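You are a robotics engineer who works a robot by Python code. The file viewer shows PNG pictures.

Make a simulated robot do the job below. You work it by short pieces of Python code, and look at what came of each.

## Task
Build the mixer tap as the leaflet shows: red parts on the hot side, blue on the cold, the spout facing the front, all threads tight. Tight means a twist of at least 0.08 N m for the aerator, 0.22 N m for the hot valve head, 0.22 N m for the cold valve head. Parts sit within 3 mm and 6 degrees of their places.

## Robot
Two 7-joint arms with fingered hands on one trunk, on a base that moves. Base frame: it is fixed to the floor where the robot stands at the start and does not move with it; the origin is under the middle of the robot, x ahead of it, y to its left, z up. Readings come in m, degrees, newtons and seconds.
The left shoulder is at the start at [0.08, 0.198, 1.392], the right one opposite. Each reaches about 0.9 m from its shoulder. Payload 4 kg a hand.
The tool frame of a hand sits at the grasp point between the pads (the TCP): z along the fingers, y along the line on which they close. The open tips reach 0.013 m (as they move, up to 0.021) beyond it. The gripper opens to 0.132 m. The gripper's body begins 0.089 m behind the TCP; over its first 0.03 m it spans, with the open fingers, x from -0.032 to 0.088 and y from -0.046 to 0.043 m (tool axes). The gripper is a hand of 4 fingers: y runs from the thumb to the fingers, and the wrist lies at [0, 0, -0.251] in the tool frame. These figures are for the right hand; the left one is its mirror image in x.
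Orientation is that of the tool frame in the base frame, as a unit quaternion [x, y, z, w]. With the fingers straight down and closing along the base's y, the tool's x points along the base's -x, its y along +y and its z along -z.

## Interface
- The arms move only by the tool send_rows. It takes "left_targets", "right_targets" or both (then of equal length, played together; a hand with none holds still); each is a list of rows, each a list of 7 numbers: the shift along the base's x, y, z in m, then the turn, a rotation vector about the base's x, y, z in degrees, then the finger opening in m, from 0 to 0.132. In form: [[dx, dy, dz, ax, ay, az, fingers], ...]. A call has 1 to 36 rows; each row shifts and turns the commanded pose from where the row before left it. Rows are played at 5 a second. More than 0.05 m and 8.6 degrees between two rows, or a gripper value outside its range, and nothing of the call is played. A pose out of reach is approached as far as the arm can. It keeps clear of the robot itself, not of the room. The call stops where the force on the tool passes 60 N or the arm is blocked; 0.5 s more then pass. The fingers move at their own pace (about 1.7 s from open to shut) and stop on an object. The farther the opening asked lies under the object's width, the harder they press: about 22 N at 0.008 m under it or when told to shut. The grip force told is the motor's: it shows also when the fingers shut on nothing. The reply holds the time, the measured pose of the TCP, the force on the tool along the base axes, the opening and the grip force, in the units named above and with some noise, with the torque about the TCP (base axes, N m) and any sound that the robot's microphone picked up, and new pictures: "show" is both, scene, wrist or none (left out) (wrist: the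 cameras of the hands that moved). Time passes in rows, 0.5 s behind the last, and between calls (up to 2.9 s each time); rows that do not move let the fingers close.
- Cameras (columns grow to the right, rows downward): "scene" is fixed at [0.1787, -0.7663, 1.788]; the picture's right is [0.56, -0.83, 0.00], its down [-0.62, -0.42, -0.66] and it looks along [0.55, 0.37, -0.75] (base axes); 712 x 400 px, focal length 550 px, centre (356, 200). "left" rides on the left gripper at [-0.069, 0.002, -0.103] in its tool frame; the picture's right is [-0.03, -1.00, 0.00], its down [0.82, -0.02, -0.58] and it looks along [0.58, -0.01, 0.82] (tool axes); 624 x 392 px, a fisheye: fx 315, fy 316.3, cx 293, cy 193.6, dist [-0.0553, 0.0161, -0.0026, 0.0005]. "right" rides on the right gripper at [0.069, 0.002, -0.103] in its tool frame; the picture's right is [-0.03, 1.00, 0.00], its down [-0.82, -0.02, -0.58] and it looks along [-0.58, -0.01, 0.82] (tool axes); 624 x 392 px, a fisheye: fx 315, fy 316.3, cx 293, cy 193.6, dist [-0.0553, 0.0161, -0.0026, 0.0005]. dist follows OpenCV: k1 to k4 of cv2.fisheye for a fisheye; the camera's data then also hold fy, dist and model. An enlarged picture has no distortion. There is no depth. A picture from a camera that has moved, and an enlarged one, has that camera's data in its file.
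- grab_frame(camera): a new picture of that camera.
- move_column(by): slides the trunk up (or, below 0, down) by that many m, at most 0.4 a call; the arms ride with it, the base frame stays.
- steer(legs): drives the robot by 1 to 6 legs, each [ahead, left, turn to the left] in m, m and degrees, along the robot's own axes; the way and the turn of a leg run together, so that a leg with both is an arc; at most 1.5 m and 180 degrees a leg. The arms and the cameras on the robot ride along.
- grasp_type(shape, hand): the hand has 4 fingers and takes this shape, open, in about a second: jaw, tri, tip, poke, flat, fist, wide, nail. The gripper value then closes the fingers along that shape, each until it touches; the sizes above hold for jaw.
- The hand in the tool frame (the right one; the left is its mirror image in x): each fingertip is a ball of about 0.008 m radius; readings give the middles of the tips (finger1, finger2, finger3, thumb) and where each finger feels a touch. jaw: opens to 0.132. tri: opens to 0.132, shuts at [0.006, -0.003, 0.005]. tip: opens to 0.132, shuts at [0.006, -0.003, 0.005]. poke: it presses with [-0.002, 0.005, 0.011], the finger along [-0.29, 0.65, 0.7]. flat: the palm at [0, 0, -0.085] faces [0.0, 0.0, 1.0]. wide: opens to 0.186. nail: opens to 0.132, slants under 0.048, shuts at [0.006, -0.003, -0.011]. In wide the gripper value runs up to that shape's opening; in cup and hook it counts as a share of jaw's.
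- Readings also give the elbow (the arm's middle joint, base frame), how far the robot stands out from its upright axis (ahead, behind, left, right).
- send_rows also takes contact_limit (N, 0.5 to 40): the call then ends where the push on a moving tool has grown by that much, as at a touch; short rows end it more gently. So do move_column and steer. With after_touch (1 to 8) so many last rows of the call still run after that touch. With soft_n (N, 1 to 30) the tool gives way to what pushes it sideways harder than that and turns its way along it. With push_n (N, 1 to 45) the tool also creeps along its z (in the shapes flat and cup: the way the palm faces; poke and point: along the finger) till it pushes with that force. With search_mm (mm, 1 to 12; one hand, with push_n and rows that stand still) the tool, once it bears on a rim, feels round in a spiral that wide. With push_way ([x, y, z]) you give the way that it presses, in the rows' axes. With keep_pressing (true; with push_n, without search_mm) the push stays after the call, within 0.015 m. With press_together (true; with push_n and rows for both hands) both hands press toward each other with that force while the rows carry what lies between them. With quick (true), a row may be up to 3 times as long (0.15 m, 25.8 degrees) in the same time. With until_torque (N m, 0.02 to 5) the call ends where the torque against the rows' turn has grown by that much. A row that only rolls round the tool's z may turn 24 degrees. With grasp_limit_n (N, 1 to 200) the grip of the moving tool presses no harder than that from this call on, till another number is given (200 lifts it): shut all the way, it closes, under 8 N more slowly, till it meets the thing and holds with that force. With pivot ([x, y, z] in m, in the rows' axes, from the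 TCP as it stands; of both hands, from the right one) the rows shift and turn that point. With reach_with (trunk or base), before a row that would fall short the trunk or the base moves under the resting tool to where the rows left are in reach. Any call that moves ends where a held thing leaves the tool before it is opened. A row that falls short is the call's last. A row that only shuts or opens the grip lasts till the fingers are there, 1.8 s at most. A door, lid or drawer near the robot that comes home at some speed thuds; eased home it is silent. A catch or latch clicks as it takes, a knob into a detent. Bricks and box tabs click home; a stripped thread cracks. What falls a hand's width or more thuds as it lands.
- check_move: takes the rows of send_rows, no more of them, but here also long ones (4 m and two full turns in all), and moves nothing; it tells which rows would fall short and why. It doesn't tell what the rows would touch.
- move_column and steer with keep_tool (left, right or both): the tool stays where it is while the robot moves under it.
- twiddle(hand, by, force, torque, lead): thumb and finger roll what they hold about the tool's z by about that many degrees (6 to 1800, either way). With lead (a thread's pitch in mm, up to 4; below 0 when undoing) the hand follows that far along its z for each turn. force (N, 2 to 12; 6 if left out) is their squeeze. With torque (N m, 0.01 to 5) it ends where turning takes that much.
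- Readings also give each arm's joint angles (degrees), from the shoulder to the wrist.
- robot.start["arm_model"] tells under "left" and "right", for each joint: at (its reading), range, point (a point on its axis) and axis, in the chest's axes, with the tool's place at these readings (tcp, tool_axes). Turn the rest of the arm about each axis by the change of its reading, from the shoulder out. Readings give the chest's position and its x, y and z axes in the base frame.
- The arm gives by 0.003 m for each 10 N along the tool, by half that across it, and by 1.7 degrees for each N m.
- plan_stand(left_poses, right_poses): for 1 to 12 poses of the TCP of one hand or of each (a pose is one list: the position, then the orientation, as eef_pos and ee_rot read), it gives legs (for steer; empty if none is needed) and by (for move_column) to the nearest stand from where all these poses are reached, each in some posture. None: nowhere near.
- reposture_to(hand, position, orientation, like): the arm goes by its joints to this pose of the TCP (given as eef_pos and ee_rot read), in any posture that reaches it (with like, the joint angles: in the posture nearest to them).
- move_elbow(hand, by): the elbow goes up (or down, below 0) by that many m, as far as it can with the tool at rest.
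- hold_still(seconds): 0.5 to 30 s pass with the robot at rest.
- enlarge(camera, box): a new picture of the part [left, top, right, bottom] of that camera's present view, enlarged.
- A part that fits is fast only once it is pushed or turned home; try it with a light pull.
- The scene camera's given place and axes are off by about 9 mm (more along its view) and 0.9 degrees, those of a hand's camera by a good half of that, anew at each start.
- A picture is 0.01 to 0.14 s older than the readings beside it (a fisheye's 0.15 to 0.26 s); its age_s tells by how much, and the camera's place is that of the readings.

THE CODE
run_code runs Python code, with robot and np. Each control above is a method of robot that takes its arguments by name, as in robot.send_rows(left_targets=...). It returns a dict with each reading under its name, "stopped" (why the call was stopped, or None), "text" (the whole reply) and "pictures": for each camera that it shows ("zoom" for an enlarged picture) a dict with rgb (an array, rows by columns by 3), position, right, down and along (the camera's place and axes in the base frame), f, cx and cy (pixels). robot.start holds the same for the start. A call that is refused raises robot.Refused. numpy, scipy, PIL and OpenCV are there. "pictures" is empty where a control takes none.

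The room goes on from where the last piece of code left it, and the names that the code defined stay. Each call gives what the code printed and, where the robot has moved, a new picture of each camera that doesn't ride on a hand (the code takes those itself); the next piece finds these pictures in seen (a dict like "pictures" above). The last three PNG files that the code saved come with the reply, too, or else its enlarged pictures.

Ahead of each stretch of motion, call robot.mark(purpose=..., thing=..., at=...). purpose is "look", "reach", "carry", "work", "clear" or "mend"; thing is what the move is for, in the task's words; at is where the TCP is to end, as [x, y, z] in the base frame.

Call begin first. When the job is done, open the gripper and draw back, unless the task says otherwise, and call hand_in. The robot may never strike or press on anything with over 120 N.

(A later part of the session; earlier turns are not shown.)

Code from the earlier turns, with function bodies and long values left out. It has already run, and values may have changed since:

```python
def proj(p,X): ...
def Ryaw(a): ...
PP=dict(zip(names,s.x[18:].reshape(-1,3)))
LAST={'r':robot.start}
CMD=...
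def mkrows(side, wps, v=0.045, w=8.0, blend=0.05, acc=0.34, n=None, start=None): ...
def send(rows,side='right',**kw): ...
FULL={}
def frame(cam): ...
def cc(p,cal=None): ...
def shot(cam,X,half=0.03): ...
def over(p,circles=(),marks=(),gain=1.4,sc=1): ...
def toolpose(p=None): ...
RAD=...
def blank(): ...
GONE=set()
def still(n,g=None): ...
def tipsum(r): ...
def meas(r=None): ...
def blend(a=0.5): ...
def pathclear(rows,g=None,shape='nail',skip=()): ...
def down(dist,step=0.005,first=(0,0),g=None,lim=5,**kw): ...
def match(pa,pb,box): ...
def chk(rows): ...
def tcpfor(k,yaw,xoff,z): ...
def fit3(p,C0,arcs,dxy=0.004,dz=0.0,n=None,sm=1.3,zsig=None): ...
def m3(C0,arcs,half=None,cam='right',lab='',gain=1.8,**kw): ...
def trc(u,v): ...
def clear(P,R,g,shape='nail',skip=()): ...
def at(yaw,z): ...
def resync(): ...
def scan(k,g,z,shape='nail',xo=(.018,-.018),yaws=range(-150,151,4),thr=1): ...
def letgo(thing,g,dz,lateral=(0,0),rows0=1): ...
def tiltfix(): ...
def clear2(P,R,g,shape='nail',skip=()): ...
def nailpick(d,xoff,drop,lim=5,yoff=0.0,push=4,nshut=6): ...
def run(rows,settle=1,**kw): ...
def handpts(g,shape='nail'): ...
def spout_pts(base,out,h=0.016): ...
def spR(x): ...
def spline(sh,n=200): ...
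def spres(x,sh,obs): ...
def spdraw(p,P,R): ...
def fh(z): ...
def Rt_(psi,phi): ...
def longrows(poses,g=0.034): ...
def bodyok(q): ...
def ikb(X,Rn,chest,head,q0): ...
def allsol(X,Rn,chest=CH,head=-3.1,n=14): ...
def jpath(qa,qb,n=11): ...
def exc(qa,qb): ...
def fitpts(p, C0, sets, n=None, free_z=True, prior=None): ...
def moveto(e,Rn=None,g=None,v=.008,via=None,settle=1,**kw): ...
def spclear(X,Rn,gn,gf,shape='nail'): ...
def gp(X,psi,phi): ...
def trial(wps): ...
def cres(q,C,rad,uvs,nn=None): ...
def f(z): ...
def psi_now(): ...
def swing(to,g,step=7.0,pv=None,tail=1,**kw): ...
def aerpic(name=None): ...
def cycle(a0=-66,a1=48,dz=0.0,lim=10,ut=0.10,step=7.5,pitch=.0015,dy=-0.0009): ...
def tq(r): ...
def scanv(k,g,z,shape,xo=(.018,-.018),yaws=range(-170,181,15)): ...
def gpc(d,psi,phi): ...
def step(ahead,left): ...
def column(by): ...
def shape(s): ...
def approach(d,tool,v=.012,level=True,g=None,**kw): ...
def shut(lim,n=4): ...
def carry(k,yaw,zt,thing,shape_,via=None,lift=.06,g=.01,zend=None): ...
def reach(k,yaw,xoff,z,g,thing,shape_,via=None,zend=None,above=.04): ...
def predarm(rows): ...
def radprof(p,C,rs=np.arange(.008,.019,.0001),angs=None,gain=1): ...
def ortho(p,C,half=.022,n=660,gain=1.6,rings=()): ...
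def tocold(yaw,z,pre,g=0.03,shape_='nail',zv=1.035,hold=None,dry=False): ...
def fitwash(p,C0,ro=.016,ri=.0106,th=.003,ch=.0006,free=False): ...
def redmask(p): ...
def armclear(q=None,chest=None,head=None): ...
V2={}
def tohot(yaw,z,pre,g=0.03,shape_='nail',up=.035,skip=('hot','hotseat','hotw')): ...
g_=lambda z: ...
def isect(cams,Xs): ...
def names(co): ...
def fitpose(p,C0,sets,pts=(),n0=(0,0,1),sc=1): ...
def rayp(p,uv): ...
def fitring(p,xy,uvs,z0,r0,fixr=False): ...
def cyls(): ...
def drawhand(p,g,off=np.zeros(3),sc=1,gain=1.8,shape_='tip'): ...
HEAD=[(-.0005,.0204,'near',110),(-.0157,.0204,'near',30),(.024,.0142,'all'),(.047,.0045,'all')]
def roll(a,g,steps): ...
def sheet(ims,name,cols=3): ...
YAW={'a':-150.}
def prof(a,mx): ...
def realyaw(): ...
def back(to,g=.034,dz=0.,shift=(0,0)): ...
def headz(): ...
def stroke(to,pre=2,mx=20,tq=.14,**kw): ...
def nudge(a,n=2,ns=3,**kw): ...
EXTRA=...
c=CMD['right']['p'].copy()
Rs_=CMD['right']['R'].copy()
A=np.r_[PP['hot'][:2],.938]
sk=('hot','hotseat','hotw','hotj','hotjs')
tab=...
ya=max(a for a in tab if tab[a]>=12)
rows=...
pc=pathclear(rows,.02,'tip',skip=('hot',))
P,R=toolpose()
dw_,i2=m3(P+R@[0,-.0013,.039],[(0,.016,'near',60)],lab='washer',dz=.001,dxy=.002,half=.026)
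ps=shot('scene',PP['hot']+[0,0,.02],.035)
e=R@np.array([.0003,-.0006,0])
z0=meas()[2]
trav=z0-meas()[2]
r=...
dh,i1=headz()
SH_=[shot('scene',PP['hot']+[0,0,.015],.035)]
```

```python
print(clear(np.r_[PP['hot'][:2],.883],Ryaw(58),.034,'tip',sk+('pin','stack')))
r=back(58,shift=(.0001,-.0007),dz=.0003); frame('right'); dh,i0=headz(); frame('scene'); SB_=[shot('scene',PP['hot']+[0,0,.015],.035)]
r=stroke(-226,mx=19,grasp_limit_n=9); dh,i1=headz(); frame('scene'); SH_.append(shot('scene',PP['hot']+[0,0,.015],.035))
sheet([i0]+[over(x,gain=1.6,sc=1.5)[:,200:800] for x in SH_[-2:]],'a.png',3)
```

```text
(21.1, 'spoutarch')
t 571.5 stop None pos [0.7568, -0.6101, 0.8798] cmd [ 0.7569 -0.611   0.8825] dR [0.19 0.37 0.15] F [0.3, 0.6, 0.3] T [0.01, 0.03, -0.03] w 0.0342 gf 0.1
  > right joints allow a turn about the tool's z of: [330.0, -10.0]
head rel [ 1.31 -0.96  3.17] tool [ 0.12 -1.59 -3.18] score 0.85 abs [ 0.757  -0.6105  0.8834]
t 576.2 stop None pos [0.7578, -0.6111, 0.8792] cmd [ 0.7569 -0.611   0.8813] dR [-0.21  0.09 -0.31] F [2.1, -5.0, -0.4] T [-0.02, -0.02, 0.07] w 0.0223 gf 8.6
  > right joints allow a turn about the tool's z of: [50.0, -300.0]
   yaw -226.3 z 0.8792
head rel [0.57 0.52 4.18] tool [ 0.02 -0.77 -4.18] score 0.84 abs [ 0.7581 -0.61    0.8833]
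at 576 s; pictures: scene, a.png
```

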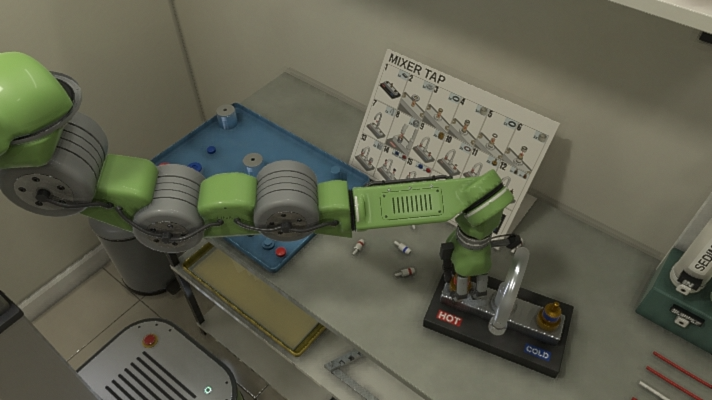

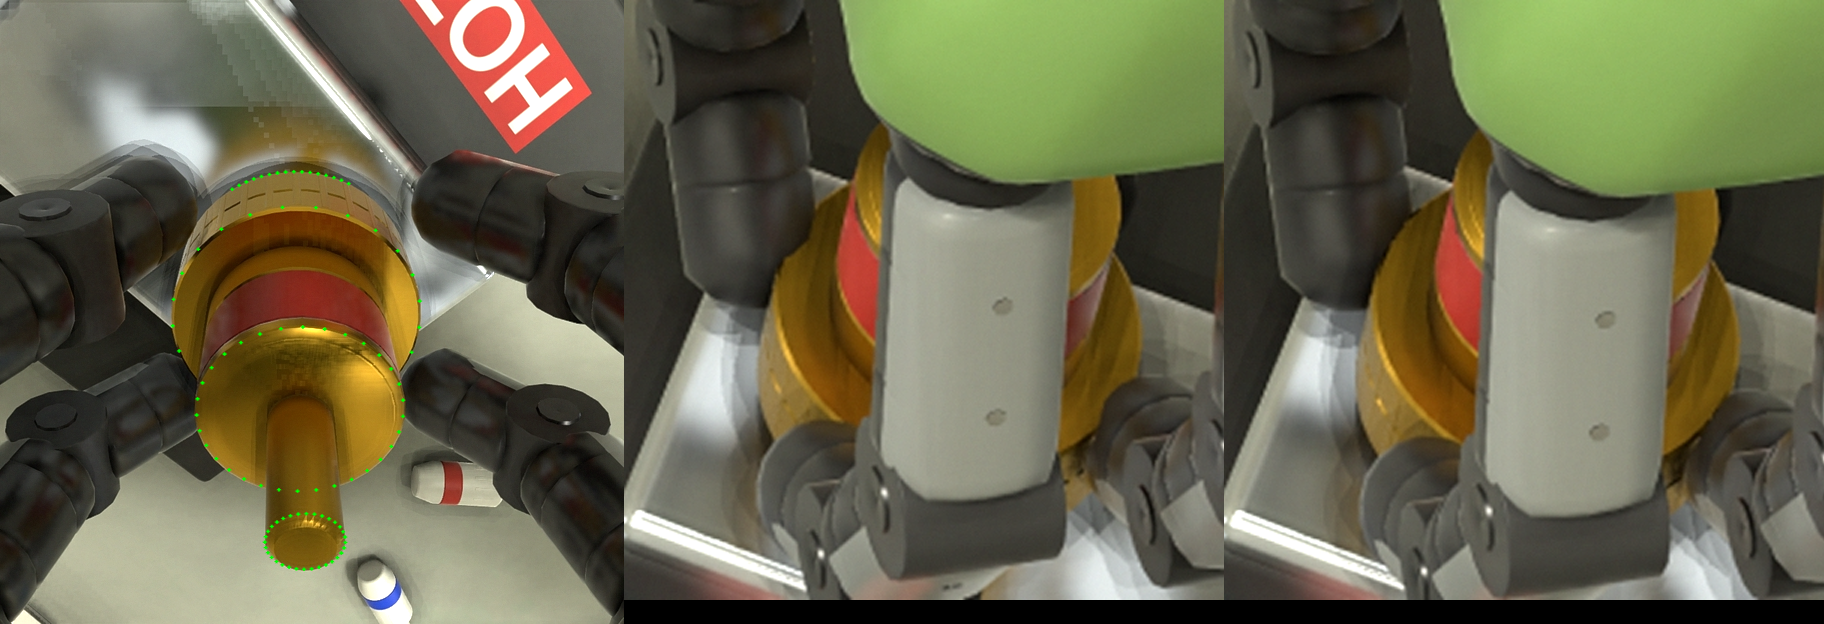

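```python
r=back(58,shift=(.0006,-.0007),dz=.0006)
r=stroke(-226,mx=18); dh,i1=headz(); frame('scene'); SH_.append(shot('scene',PP['hot']+[0,0,.015],.035))
if not r['stopped'] and abs(r['right_torque'][2])<.11:
    r=back(58,dz=.0005)
    r=stroke(-226,mx=12); dh,i1=headz(); frame('scene'); SH_.append(shot('scene',PP['hot']+[0,0,.015],.035))
tipsum(r)
sheet([i1]+[over(x,gain=1.6,sc=1.5)[:,200:800] for x in SH_[-2:]],'a.png',3)
```

```text
t 581.3 stop None pos [0.7576, -0.612, 0.88] cmd [ 0.7575 -0.6117  0.8819] dR [0.03 0.41 0.05] F [0.3, -0.1, -0.1] T [0.03, 0.0, -0.02] w 0.034 gf 0.2
  > right joints allow a turn about the tool's z of: [330.0, -10.0]
t 586.0 stop None pos [0.7571, -0.61, 0.8782] cmd [ 0.7575 -0.6117  0.8807] dR [0.15 0.06 0.1 ] F [-1.6, -0.2, 1.0] T [0.02, -0.03, 0.05] w 0.0219 gf 9.1
  > right joints allow a turn about the tool's z of: [50.0, -300.0]
   yaw -225.9 z 0.878
head rel [ 0.83 -0.16  3.32] tool [ 0.68 -0.49 -3.32] score 0.8 abs [ 0.7591 -0.6114  0.8811]
t 590.2 stop None pos [0.7576, -0.6109, 0.8785] cmd [ 0.7575 -0.6117  0.8812] dR [0.2  0.11 0.05] F [0.3, -0.5, 0.3] T [0.01, 0.02, 0.0] w 0.0349 gf 0.0
  > right joints allow a turn about the tool's z of: [330.0, -10.0]
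t 596.5 stop stopped in row 27 (right hand): the torque grew by the amount asked; the commanded pose is now the measured one pos [0.7557, -0.6097, 0.878] cmd [ 0.7575 -0.6117  0.88  ] dR [-0.12  0.3  11.09] F [-0.7, -1.2, -0.9] T [-0.01, 0.02, -0.11] w 0.0205 gf 8.8
  > right joints allow a turn about the tool's z of: [60.0, -290.0]
  > stopped in row 27 (right hand): the torque grew by the amount asked; the commanded pose is now the measured one
   yaw -214.9 z 0.8769
head rel [ 0.68 -0.    3.35] tool [ 0.55 -0.37 -3.36] score 0.85 abs [ 0.7567 -0.6117  0.8791]
tips [[0.0186, 0.0166, 0.0043], [-0.0175, 0.0163, 0.0057], [-0.0178, -0.0172, 0.0044], [0.0192, -0.0167, 0.0045]] [('right_touch', [[0.0148, 0.0133, 0.0051], [-0.0138, 0.0117, 0.004], [-0.0149, -0.0138, 0.0053], [0.0151, -0.0143, 0.006]])]
at 597 s; pictures: scene, a.png
```

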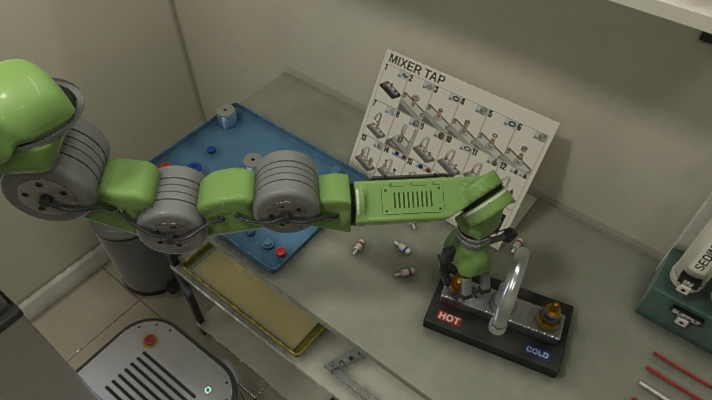

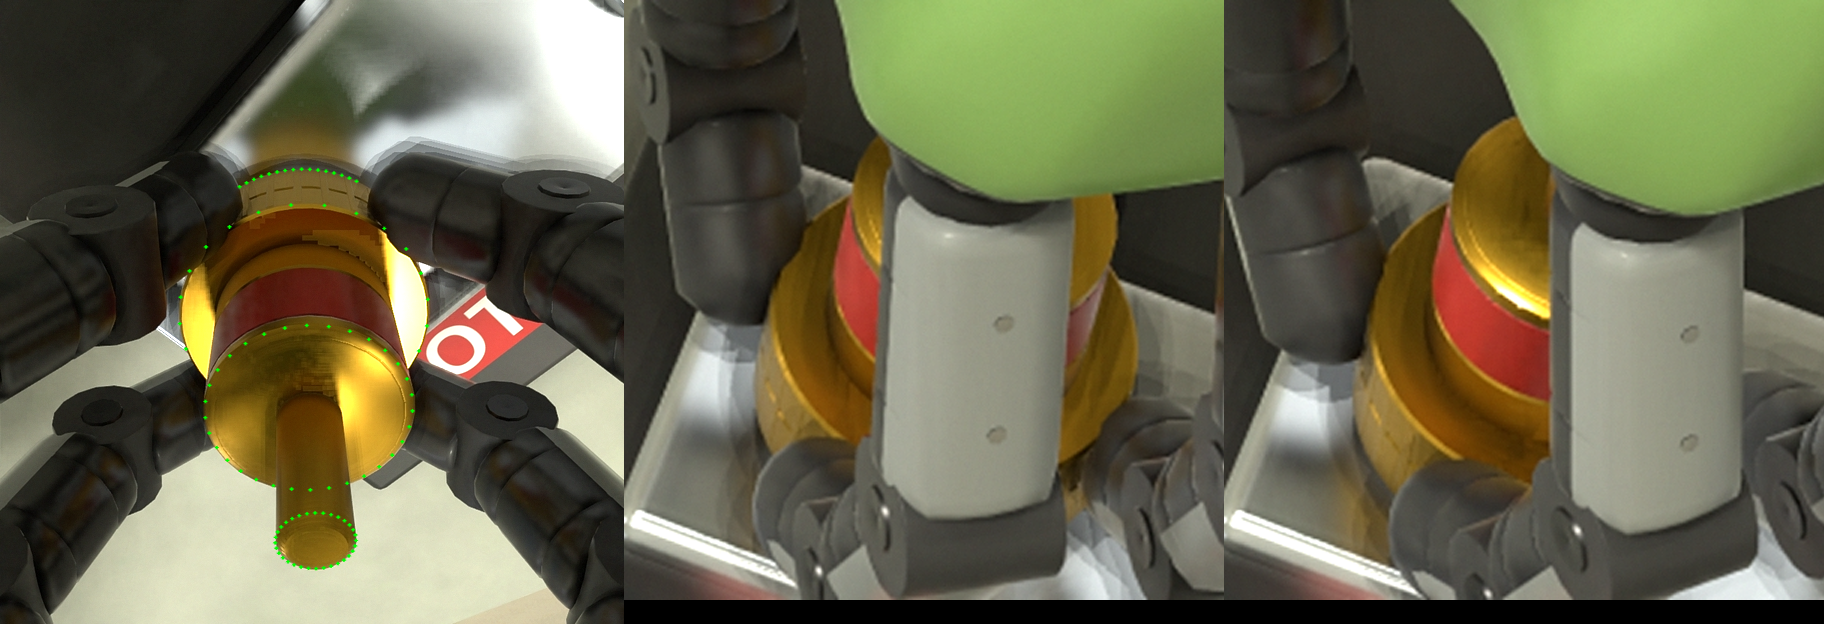

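```python
r=nudge(-6,grasp_limit_n=18)
for i in range(3):
    tz=r['right_torque'][2]
    if tz>=.31: break
    r=nudge(-float(np.clip((.36-tz)/.04,1.5,4)))
frame('scene'); SH_.append(shot('scene',PP['hot']+[0,0,.015],.035)); P,R=toolpose()
sheet([over(shot('right',P,.045),gain=1.8)]+[over(x,gain=1.6,sc=1.5)[:,200:800] for x in SH_[-2:]],'a.png',3)
```

```text
t 598.0 stop None pos [0.756, -0.6111, 0.877] cmd [ 0.7575 -0.6117  0.8769] dR [-0.09  0.4   0.31] F [-1.7, 0.9, 0.3] T [0.06, 0.01, 0.29] w 0.0215 gf 17.8
  > right joints allow a turn about the tool's z of: [50.0, -290.0]
   yaw -220.6 Tz 0.29 ['left_mean force: [-0.1, 0.07, 0.13]', 'right_mean force: [-2.02, 0.96, 0.05]'] [[0.0175, 0.017, 0.0038], [-0.0175, 0.0163, 0.0057], [-0.0178, -0.0159, 0.0035], [0.0187, -0.0173, 0.0038]]
t 599.5 stop None pos [0.756, -0.611, 0.8771] cmd [ 0.7575 -0.6117  0.8769] dR [-0.34  0.38  0.57] F [0.0, -1.2, -0.1] T [0.03, -0.01, 0.4] w 0.0217 gf 17.8
  > right joints allow a turn about the tool's z of: [50.0, -300.0]
   yaw -222.1 Tz 0.4 ['left_mean force: [0.12, -0.1, 0.05]', 'right_mean force: [-0.86, -1.08, -0.14]'] [[0.0173, 0.0168, 0.0047], [-0.0175, 0.0163, 0.0057], [-0.0178, -0.0159, 0.0035], [0.0187, -0.0173, 0.0038]]
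at 600 s; pictures: scene, a.png
```

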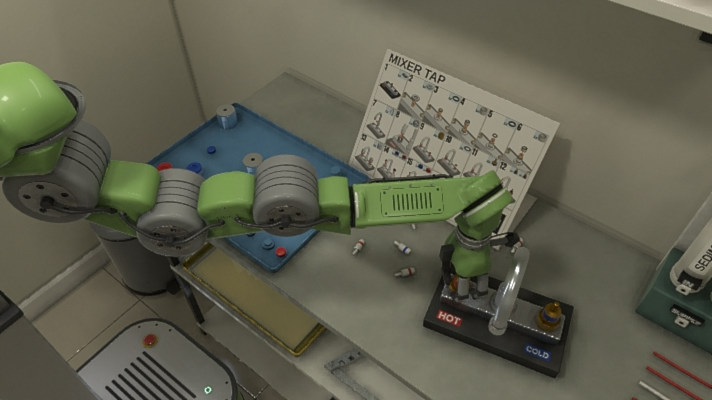

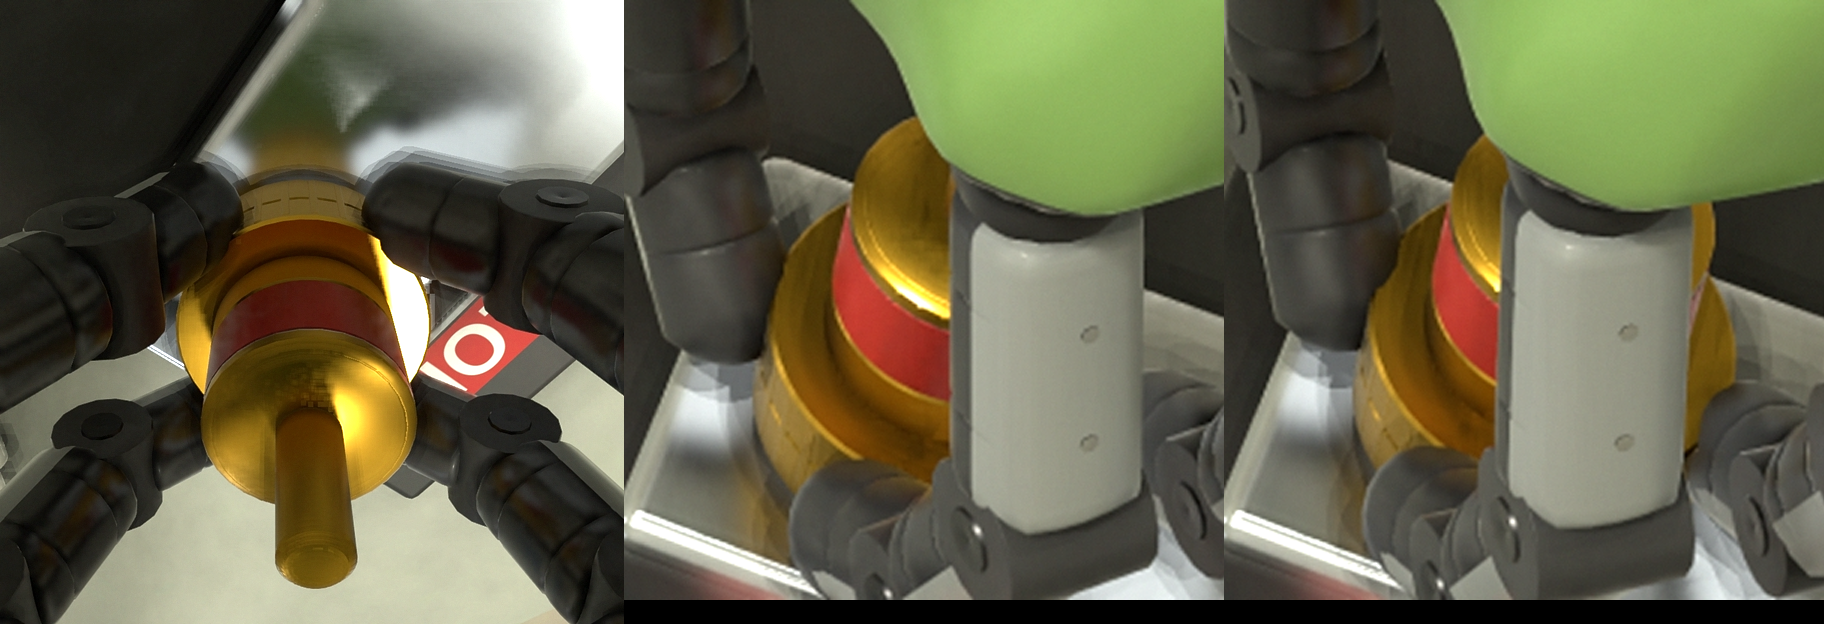

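```python
CMD['right']['R']=Ryaw(realyaw()); CMD['right']['p']=meas(); YAW['a']=realyaw()
EXTRA=[x for x in EXTRA if not x[0].startswith('hot')]+[('hoth%d'%i,np.r_[PP['hot'][:2],z],r_) for i,(z,r_) in enumerate(((.88,.021),(.9045,.015),(.9285,.005)))]
c=CMD['right']['p'].copy(); robot.mark(purpose='clear',thing='hot (red) valve head',at=[float(x) for x in c+[0,0,.07]])
rows=still(1,.039)+mkrows('right',[(c+[0,0,.07],None,.039)],start=dict(CMD['right'],g=.039),v=.04)
pc=pathclear(rows,None,'tip',skip=('hot','hoth0','pin','stack')); print(min(pc))
if min(pc)[0]>4:
    r=send(rows); frame('right'); blend()
    P,R=toolpose(); d_,i1=m3(np.r_[PP['hot'][:2],.88],HEAD,lab='head',dz=.004,dxy=.003,half=.04)
    sheet([i1,over(V2['sh1'],gain=1.6),over(V2['sh1b'],gain=1.6)],'a.png',3)
```

```text
(9.2, 'hoth1')
t 601.8 stop None pos [0.7564, -0.6115, 0.9464] cmd [ 0.7565 -0.6108  0.9466] dR [-0.43  0.16 -0.72] F [0.0, 0.3, 0.0] T [-0.02, 0.01, 0.04] w 0.0412 gf 0.0
  > right joints allow a turn about the tool's z of: [50.0, -310.0]
head rel [  0.04  -0.67 -64.89] tool [ 0.33 -0.09 64.89] score 0.85 abs [ 0.7578 -0.612   0.8806]
at 602 s; pictures: scene, a.png
```

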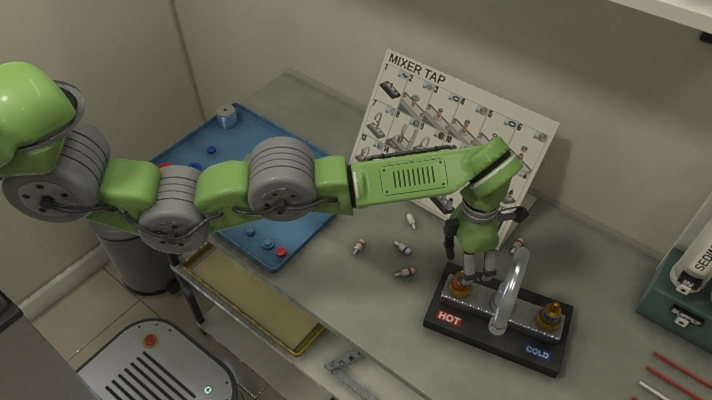

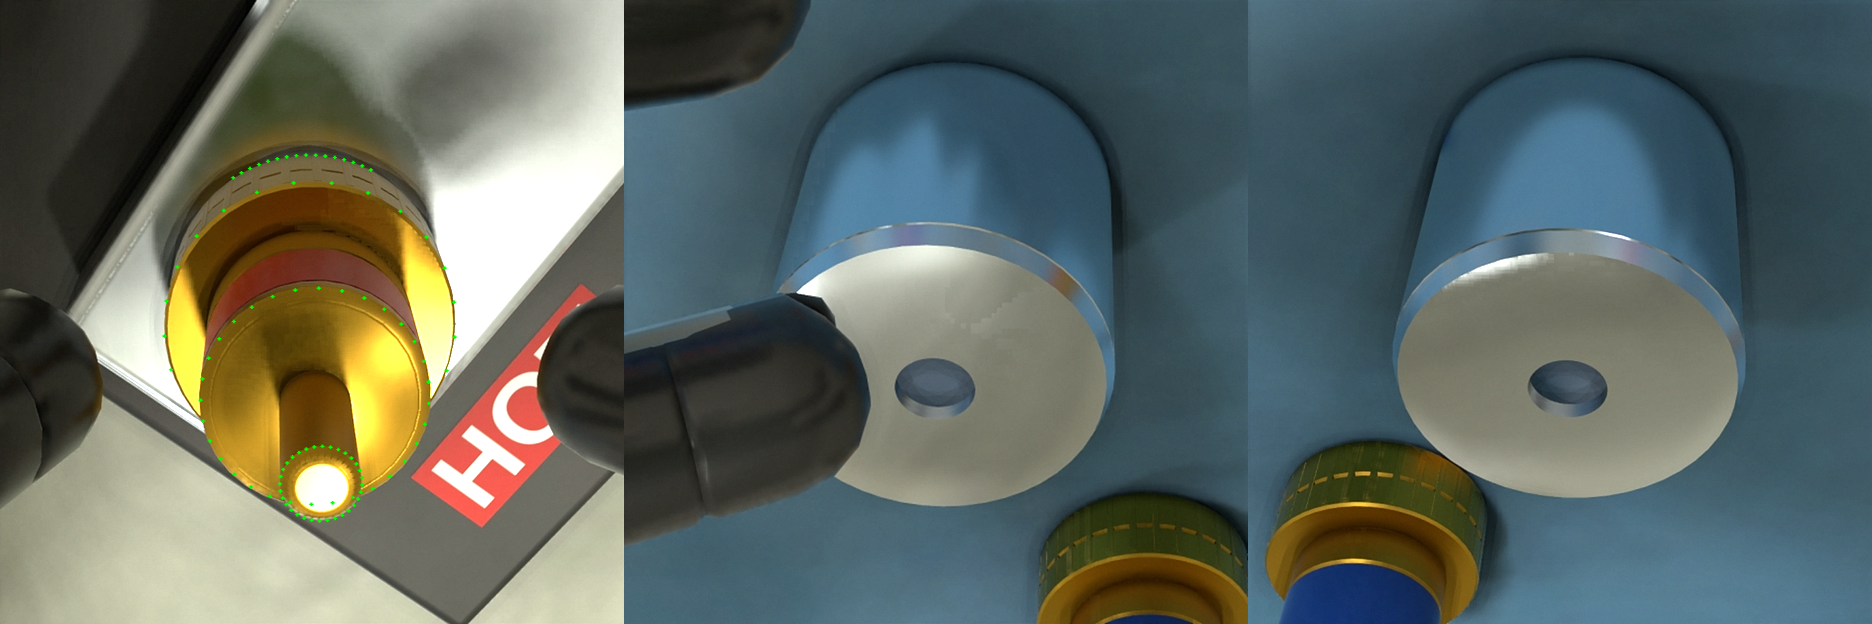

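```python
c1,d1=rayp(V2['sh1'],(311,388)); c2,d2=rayp(V2['sh1b'],(319,388)); Xt=isect([c1,c2],[c1+d1,c2+d2]); print(Xt,proj(cc(V2['sh1']),Xt),proj(cc(V2['sh1b']),Xt))
p=V2['sh1b']; xy=(c2+d2*(Xt[2]-c2[2])/d2[2])[:2]
print('top',fitring(p,xy,[(149,370),(175,305),(240,264),(320,253),(400,272),(460,315),(490,380),(470,440),(410,483),(330,497),(240,481),(175,435)],.852,.023))
print('lip',fitring(p,xy,[(152,325),(190,272),(250,238),(325,229),(400,246),(460,290),(493,345)],.849,.024))
print('hole',fitring(p,xy,[(279,388),(319,360),(359,388),(319,416)],.852,.005))
print('bottom',fitring(p,xy,[(200,128),(235,88),(290,62),(340,58),(400,73),(455,110),(482,160)],.805,.024))
c3,d3=rayp(V2['sh2'],(305,391)); print(c3+d3*(Xt[2]-c3[2])/d3[2])
print([(a,)+clear(np.r_[PP['sh2'][:2],.843],Ryaw(a),.048,'tip',('sh2',)) for a in range(-190,-80,20)])
print(LAST['r']['chest position'])
blank()
```

```text
[ 0.8106 -0.0328  0.8528] [[311.0858 388.1901]] [[319.0632 387.8421]]
top (array([0.8522, 0.0238]), np.float64(1.9))
lip (array([0.8481, 0.0245]), np.float64(2.4))
hole (array([0.8529, 0.0056]), np.float64(0.4))
bottom (array([0.805, 0.025]), np.float64(1.4))
[0.9094 0.1527 0.8528]
[(-190, 8.2, 'rim'), (-170, 8.0, 'rim'), (-150, 8.0, 'rim'), (-130, 8.2, 'rim'), (-110, 10.6, 'rim'), (-90, 14.3, 'rim')]
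[0.3076, 0.0643, 1.2447]
at 602 s; pictures: z.png
```

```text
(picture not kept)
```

```python
PP['sh2']=np.array([.9098,.1518,.8528]); PP['sh1']=np.array([.8106,-.0328,.8528]); RAD['sh1']=RAD['sh2']=.0247
SHR=[(0,.0238,'all'),(0,.0056,'all')]
c=CMD['right']['p'].copy(); A=np.r_[PP['sh2'][:2],.875]
robot.mark(purpose='reach',thing='shroud (hot side)',at=[float(A[0]),float(A[1]),0.845])
rows=mkrows('right',[(c+[0.005,.05,.01],Ryaw(-215),.041),(A+[-.01,-.06,.045],Ryaw(-110),.051),(A,)],blend=.05)
pc=pathclear(rows,None,'tip',skip=('sh2',)); print(len(rows),min(pc),robot.check_move(right_targets=rows+[[0,0,-.03,0,0,0,.05]])['text'][:200])
if min(pc)[0]>6:
    r=run(rows)
    if r:
        d,i1=m3(PP['sh2'],SHR,lab='sh2',dz=.003,dxy=.005,half=.04)
        sheet([i1,over(FULL['right'],gain=1.6)],'a.png',2)
```

```text
20 (12.5, 'hoth2') every row is in reach
right fingertips at the last pose, as now bent (base frame): [[0.943, 0.159, 0.841], [0.929, 0.126, 0.841], [0.878, 0.145, 0.841], [0.891, 0.18, 0.84]]
t 606.9 stop None pos [0.9098, 0.1501, 0.875] cmd [0.9098 0.1518 0.875 ] dR [-0.4  -0.42 -0.94] F [-0.4, -0.3, -0.3] T [0.01, -0.01, 0.04] w 0.0512 gf 0.0
  > right joints allow a turn about the tool's z of: [80.0, -260.0]
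sh2 rel [ -2.77  -2.66 -24.12] tool [-3.37 -1.81 24.12] score 1.14 abs [0.9073 0.1492 0.8511]
at 607 s; pictures: scene, a.png
```

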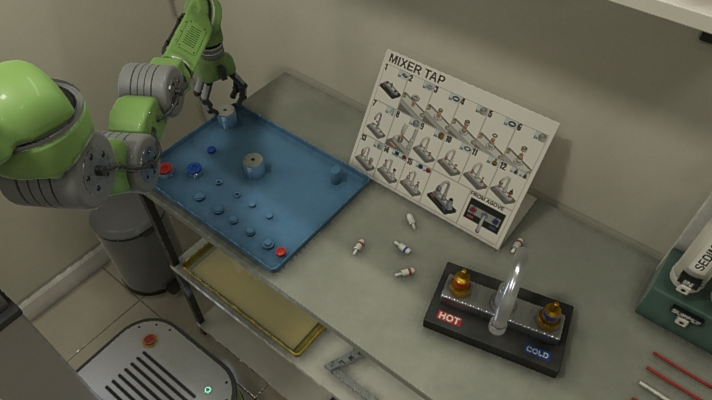

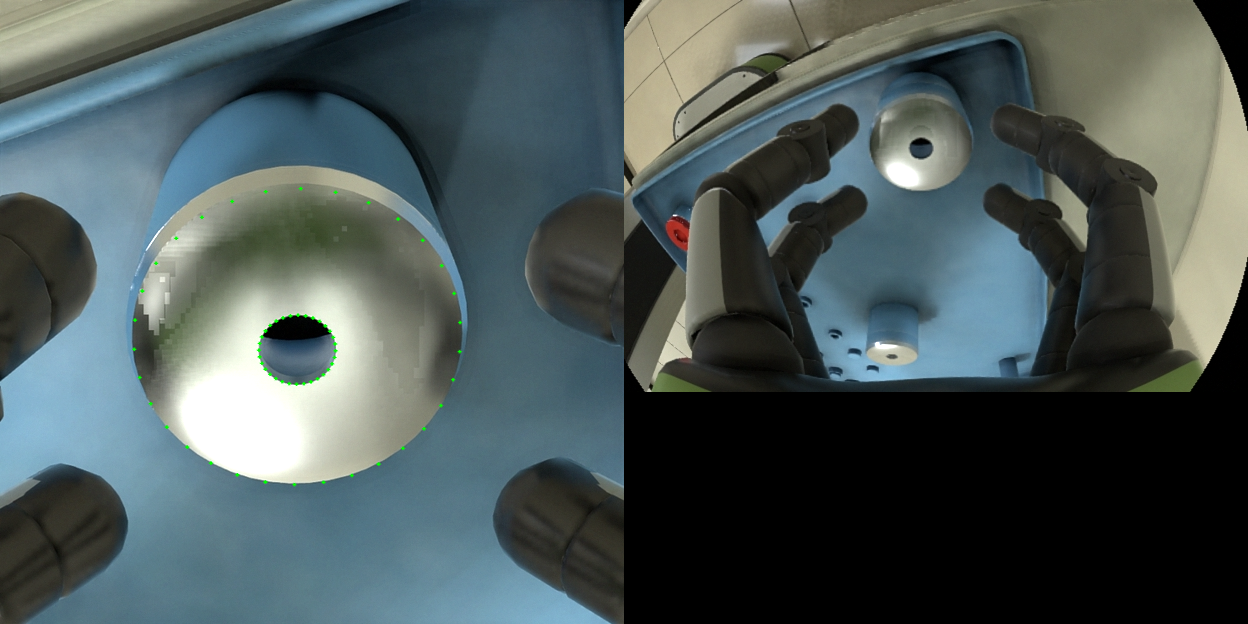

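```python
d=R@np.array([-.0027,-.0018,.023])
r=approach(d,[.0002,0,-.010],v=.014,contact_limit=4)
r=send(still(3,0.0),grasp_limit_n=9); frame('right'); tipsum(r)
P,R=toolpose(); dh,i1=m3(P+R@[0,0,-.01],SHR,lab='sh2',dz=.003,dxy=.003,half=.04)
sheet([i1,over(FULL['right'],gain=1.6)],'a.png',2)
```

```text
t 608.7 stop None pos [0.9099, 0.154, 0.8437] cmd [0.9089 0.1542 0.842 ] dR [-0.28 -0.25 -0.62] F [0.1, 0.0, 0.4] T [-0.01, -0.02, -0.01] w 0.0512 gf 0.2
  > right joints allow a turn about the tool's z of: [90.0, -260.0]
t 610.8 stop None pos [0.9093, 0.1533, 0.8418] cmd [0.9089 0.1542 0.842 ] dR [ 0.    0.   -0.78] F [-0.2, -0.7, 0.0] T [-0.05, 0.02, -0.02] w 0.0333 gf 7.6
  > right joints allow a turn about the tool's z of: [90.0, -260.0]
tips [[0.0179, 0.0205, 0.0038], [-0.0182, 0.0246, 0.0054], [-0.0185, -0.0262, 0.0047], [0.0194, -0.0213, 0.0041]] [('right_touch', [[0.0144, 0.0168, 0.0041], [-0.015, 0.0207, 0.0052], [-0.0163, -0.0212, 0.0049], [0.0149, -0.0169, 0.0036]])]
sh2 rel [-2.29 -3.29 10.56] tool [ -3.91  -0.95 -10.56] score 1.01 abs [0.9079 0.1503 0.8532]
at 611 s; pictures: scene, a.png
```

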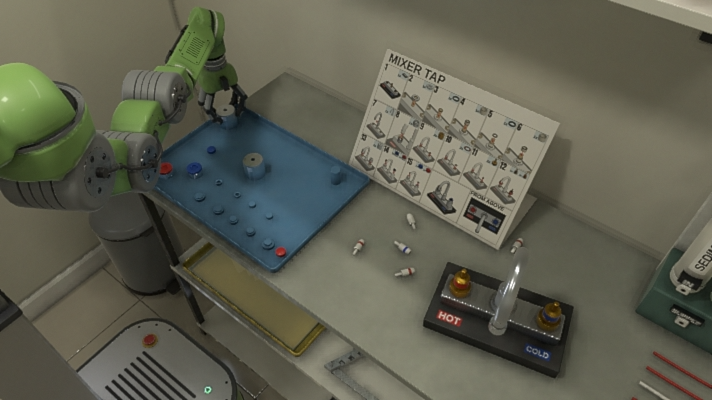

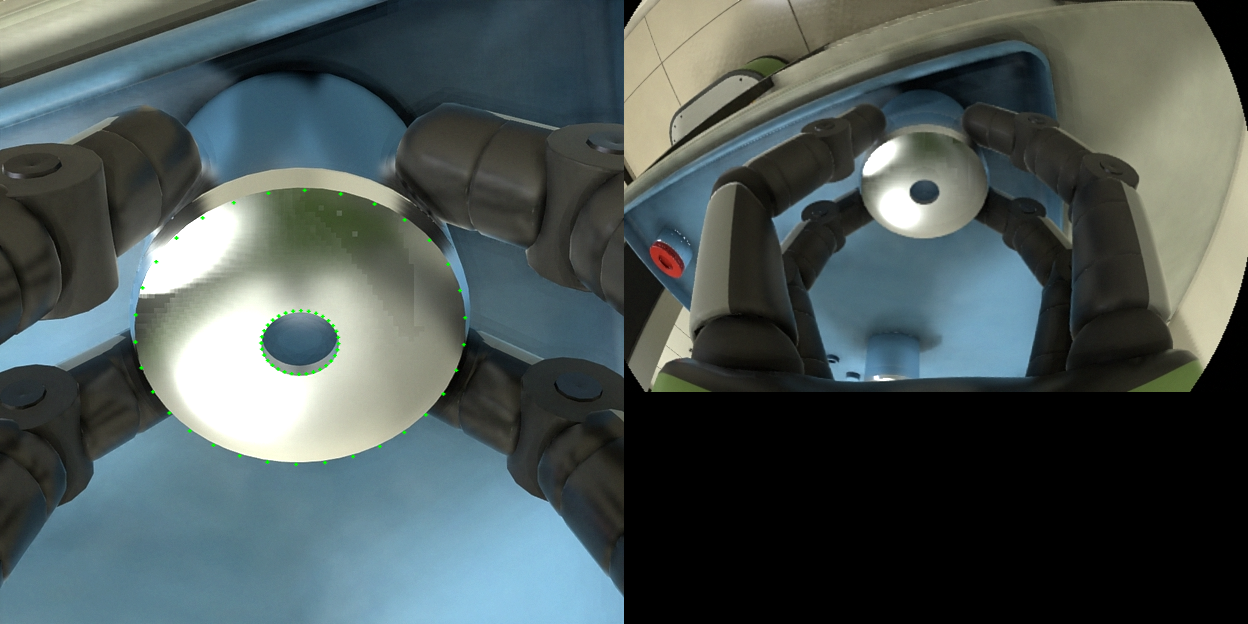

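```python
GONE.add('sh2'); P,R=toolpose(); HELD=R.T@dh
A=np.r_[PP['hot'][:2],.902]-Ryaw(-110)@HELD*[1,1,0]; robot.mark(purpose='carry',thing='shroud (hot side)',at=[float(x) for x in A])
c=CMD['right']['p'].copy(); Rs_=CMD['right']['R'].copy()
rows=[[0,0,.005,0,0,0,0],[0,0,.012,0,0,0,0]]+mkrows('right',[(c+[-.003,-.005,.11],Rs_),((.83,-.29,.985),Ryaw(-110))],start=dict(p=c+[0,0,.017],R=Rs_,g=0.),blend=.05)
r=run(rows,settle=0)
if r and not r['stopped']:
    r=step(0.002,-.188); tipsum(r)
    P,R=toolpose(); dh,i1=m3(P+R@HELD,SHR,lab='sh2',dz=.003,dxy=.003,half=.04); HELD=R.T@dh
    sheet([i1,over(FULL['right'],gain=1.6)],'a.png',2)
```

```text
t 615.2 stop None pos [0.8293, -0.2886, 0.9847] cmd [ 0.83  -0.29   0.985] dR [ 0.09  0.07 -0.78] F [-1.0, 0.7, 0.0] T [-0.01, 0.02, 0.0] w 0.0327 gf 9.5
  > right joints allow a turn about the tool's z of: [110.0, -240.0]
base [0.3, -0.1231, -2.6] chest [0.3011, -0.1231, 1.2419] None [ 0.8217 -0.4769  0.9846]
tips [[0.0176, 0.0194, 0.0037], [-0.0182, 0.0246, 0.0054], [-0.0185, -0.0262, 0.0047], [0.0194, -0.0213, 0.0041]] [('right_touch', [[0.0141, 0.0164, 0.0035], [-0.0154, 0.0199, 0.0046], [-0.0158, -0.0206, 0.0049], [0.0154, -0.017, 0.004]])]
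sh2 rel [-2.09 -3.18 10.22] tool [ -3.68  -0.82 -10.23] score 0.84 abs [ 0.8199 -0.48    0.9945]
at 617 s; pictures: scene, a.png
```

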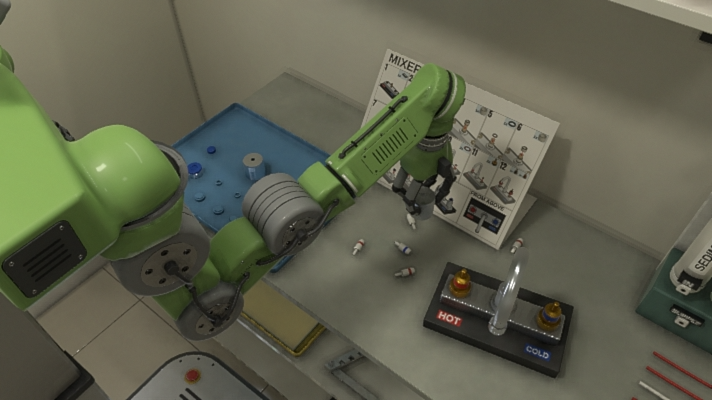

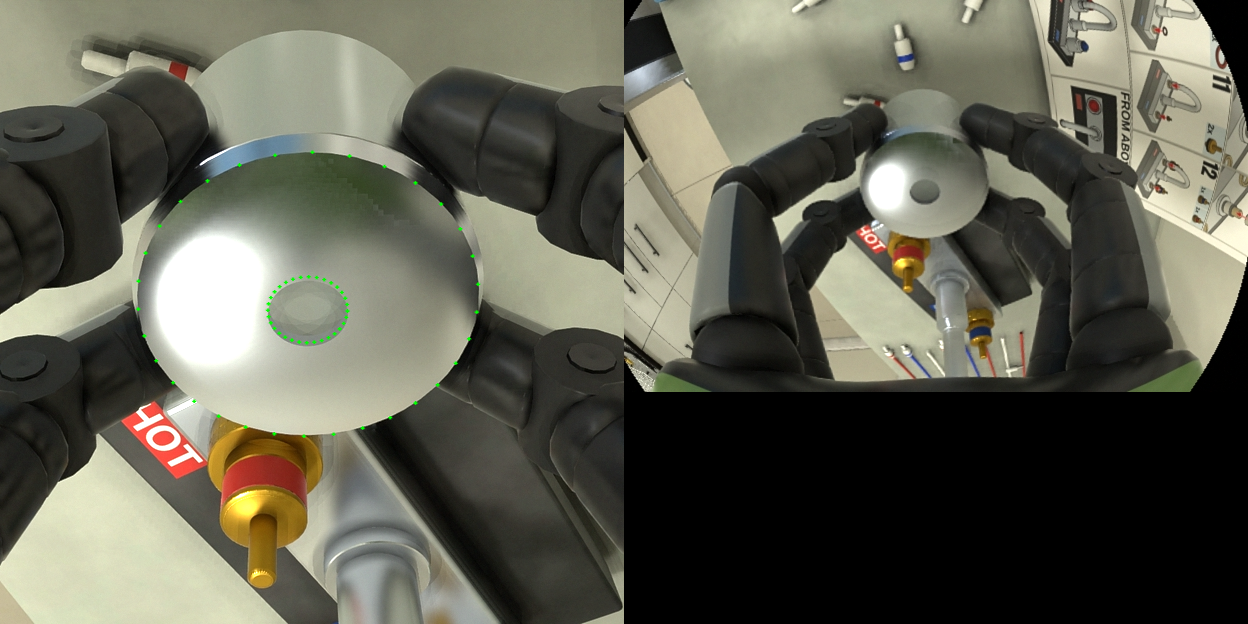

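```python
HOTXY=np.array([.7573,-.6112]); COLDXY=np.array([.7863,-.7783])
A=np.r_[HOTXY,.98]-Ryaw(-110)@HELD*[1,1,0]
rows=mkrows('right',[(A,Ryaw(-110))]); t=tiltfix()*.7; rows[0][3]+=float(t[0]); rows[0][4]+=float(t[1]); print(min(pathclear(rows,.033,'tip',skip=('hot',))))
r=run(rows,settle=2); CMD['right']['R']=Ryaw(-110)
P,R=toolpose(); dh,i1=m3(P+R@HELD,SHR,lab='sh2',dz=.002,dxy=.002,half=.04)
HB=[(-.0005,.0204,'near',80),(-.0157,.0204,'near',50)]
dq,i2=m3(np.r_[HOTXY,.8808],HB,lab='head',dz=.002,dxy=.003,half=.035)
print((dq-dh)*1e3,tiltfix()); sheet([i1,i2],'a.png',2)
```

```text
(34.9, 'spoutarch')
t 619.1 stop None pos [0.7578, -0.6082, 0.9807] cmd [ 0.7593 -0.608   0.98  ] dR [-0.12 -0.09 -0.2 ] F [-0.3, 0.1, -0.6] T [0.02, 0.0, 0.04] w 0.0313 gf 9.1
  > right joints allow a turn about the tool's z of: [130.0, -230.0]
sh2 rel [-2.13 -3.19 10.33] tool [ -3.77  -0.91 -10.31] score 0.83 abs [ 0.7559 -0.6109  0.9903]
head rel [ -1.9   -3.07 -99.31] tool [-3.25 -0.53 99.31] score 0.93 abs [ 0.7561 -0.6108  0.8807]
[   0.2376    0.1223 -109.6345] [ 0.1901 -0.058   0.    ]
at 619 s; pictures: scene, a.png
```

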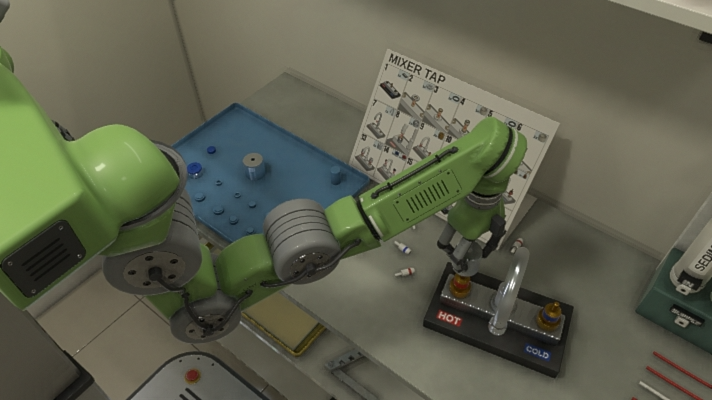

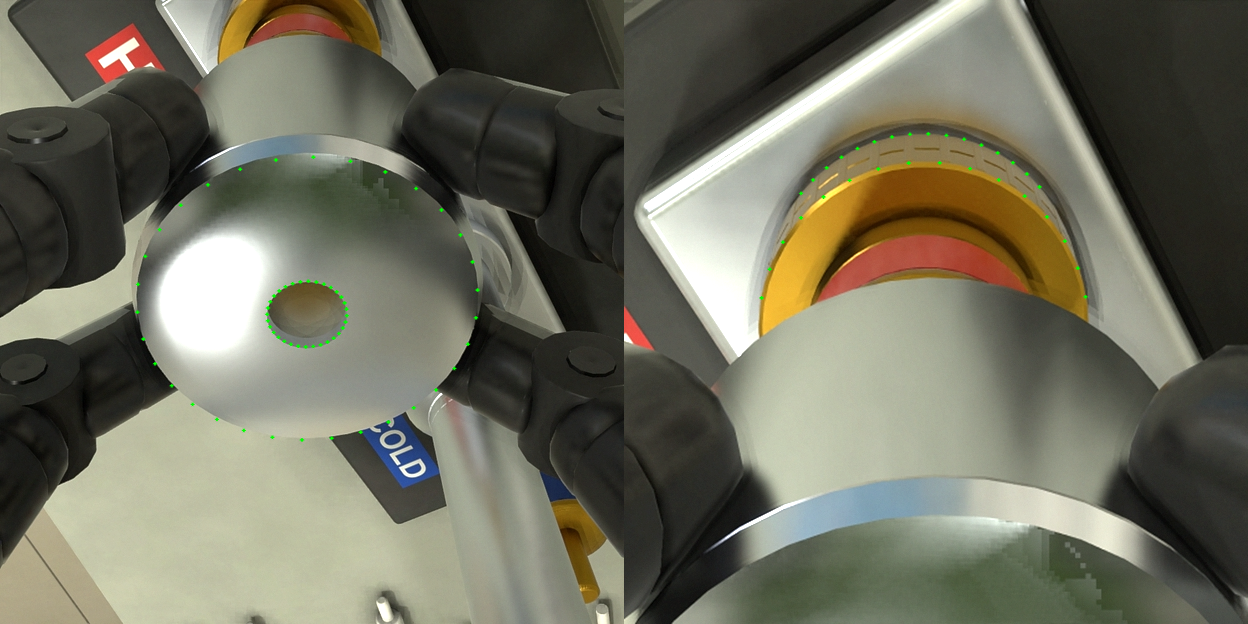

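```python
e=dq-dh; HELD=R.T@dh
r=moveto([e[0],e[1],-.052],v=.018,settle=2)
P,R=toolpose(); dh,i1=m3(P+R@HELD,SHR,lab='sh2',dz=.002,dxy=.002,half=.04)
p=shot('right',P+dh,.016); Cst=np.r_[(P+dh)[:2],.9285]
dq,i2=m3(np.r_[(P+dh)[:2],.8808],[(-.0157,.0204,'near',40)],lab='head',dz=.0003,dxy=.002,half=.035)
print((dq-dh)*1e3); sheet([over(p,circles=[(Cst-[0,0,.001],.0045)],gain=1.8),i2],'a.png',2)
```

```text
t 620.5 stop None pos [0.7602, -0.6079, 0.9289] cmd [ 0.7589 -0.6079  0.9282] dR [-0.25 -0.04 -0.2 ] F [-0.3, 0.5, -0.9] T [0.02, 0.01, -0.02] w 0.0312 gf 8.9
  > right joints allow a turn about the tool's z of: [140.0, -230.0]
sh2 rel [-2.05 -2.97 10.55] tool [ -3.53  -0.89 -10.53] score 0.88 abs [ 0.7583 -0.6102  0.94  ]
head rel [ -3.88  -3.1  -46.89] tool [-4.11 -2.56 46.9 ] score 0.75 abs [ 0.7565 -0.6103  0.8825]
[ -1.8356  -0.1344 -57.4329]
at 621 s; pictures: scene, a.png
```

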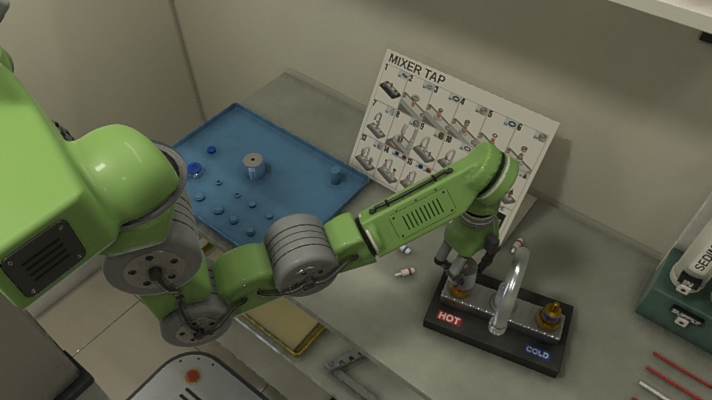

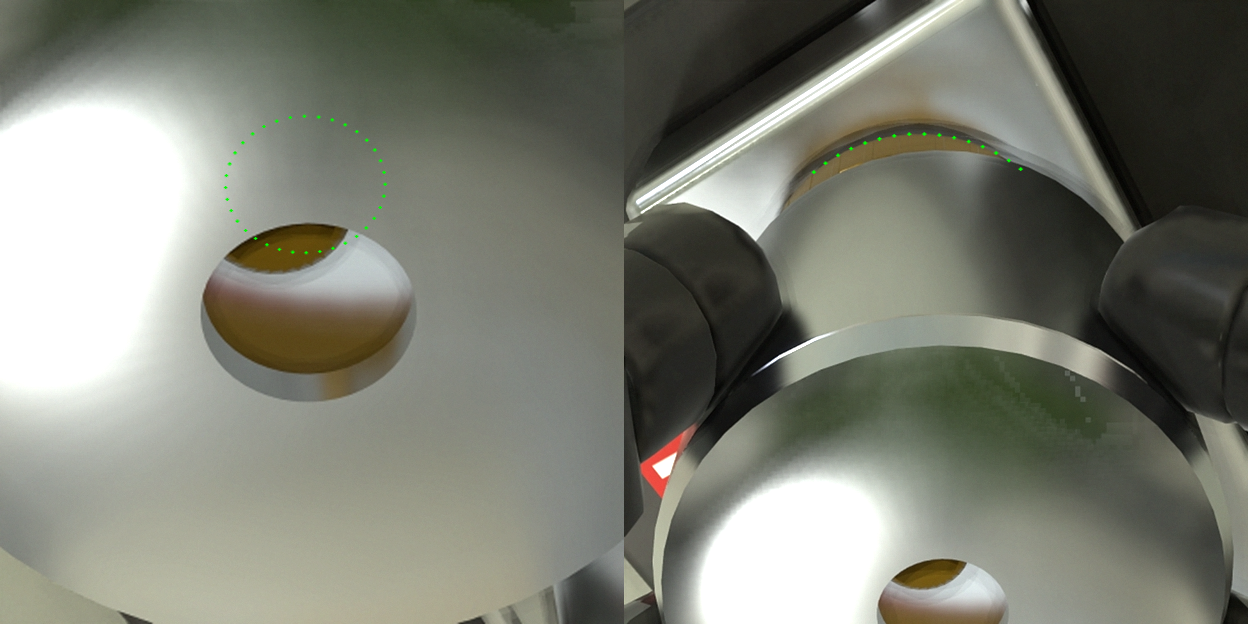

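```python
z0=meas()[2]
r=down(0.031,step=.004,first=(dq-dh)[:2],lim=4,soft_n=1.5); tipsum(r); print('travel',z0-meas()[2])
P,R=toolpose(); dh,i1=m3(P+R@HELD,SHR,lab='sh2',dz=.002,dxy=.002,half=.04)
frame('scene'); ps=shot('scene',PP['hot']+[0,0,.02],.04)
sheet([i1,over(ps,gain=1.6,sc=1.5)],'a.png',2)
```

```text
t 622.6 stop None pos [0.7585, -0.6075, 0.8984] cmd [ 0.757  -0.608   0.8972] dR [-0.23  0.12 -0.2 ] F [0.7, -0.9, 0.8] T [-0.03, 0.02, 0.02] w 0.0326 gf 9.3
  > right joints allow a turn about the tool's z of: [140.0, -230.0]
tips [[0.0176, 0.0194, 0.0037], [-0.0182, 0.0246, 0.0054], [-0.0185, -0.0262, 0.0047], [0.018, -0.0218, 0.0041]] [('right_touch', [[0.0139, 0.0171, 0.0043], [-0.0154, 0.0206, 0.0043], [-0.0159, -0.0209, 0.005], [0.0149, -0.0169, 0.004]])]
travel 0.030820424888246545
sh2 rel [-2.14 -3.39 10.28] tool [ -3.97  -0.85 -10.26] score 0.92 abs [ 0.7561 -0.6094  0.9086]
at 623 s; pictures: scene, a.png
```

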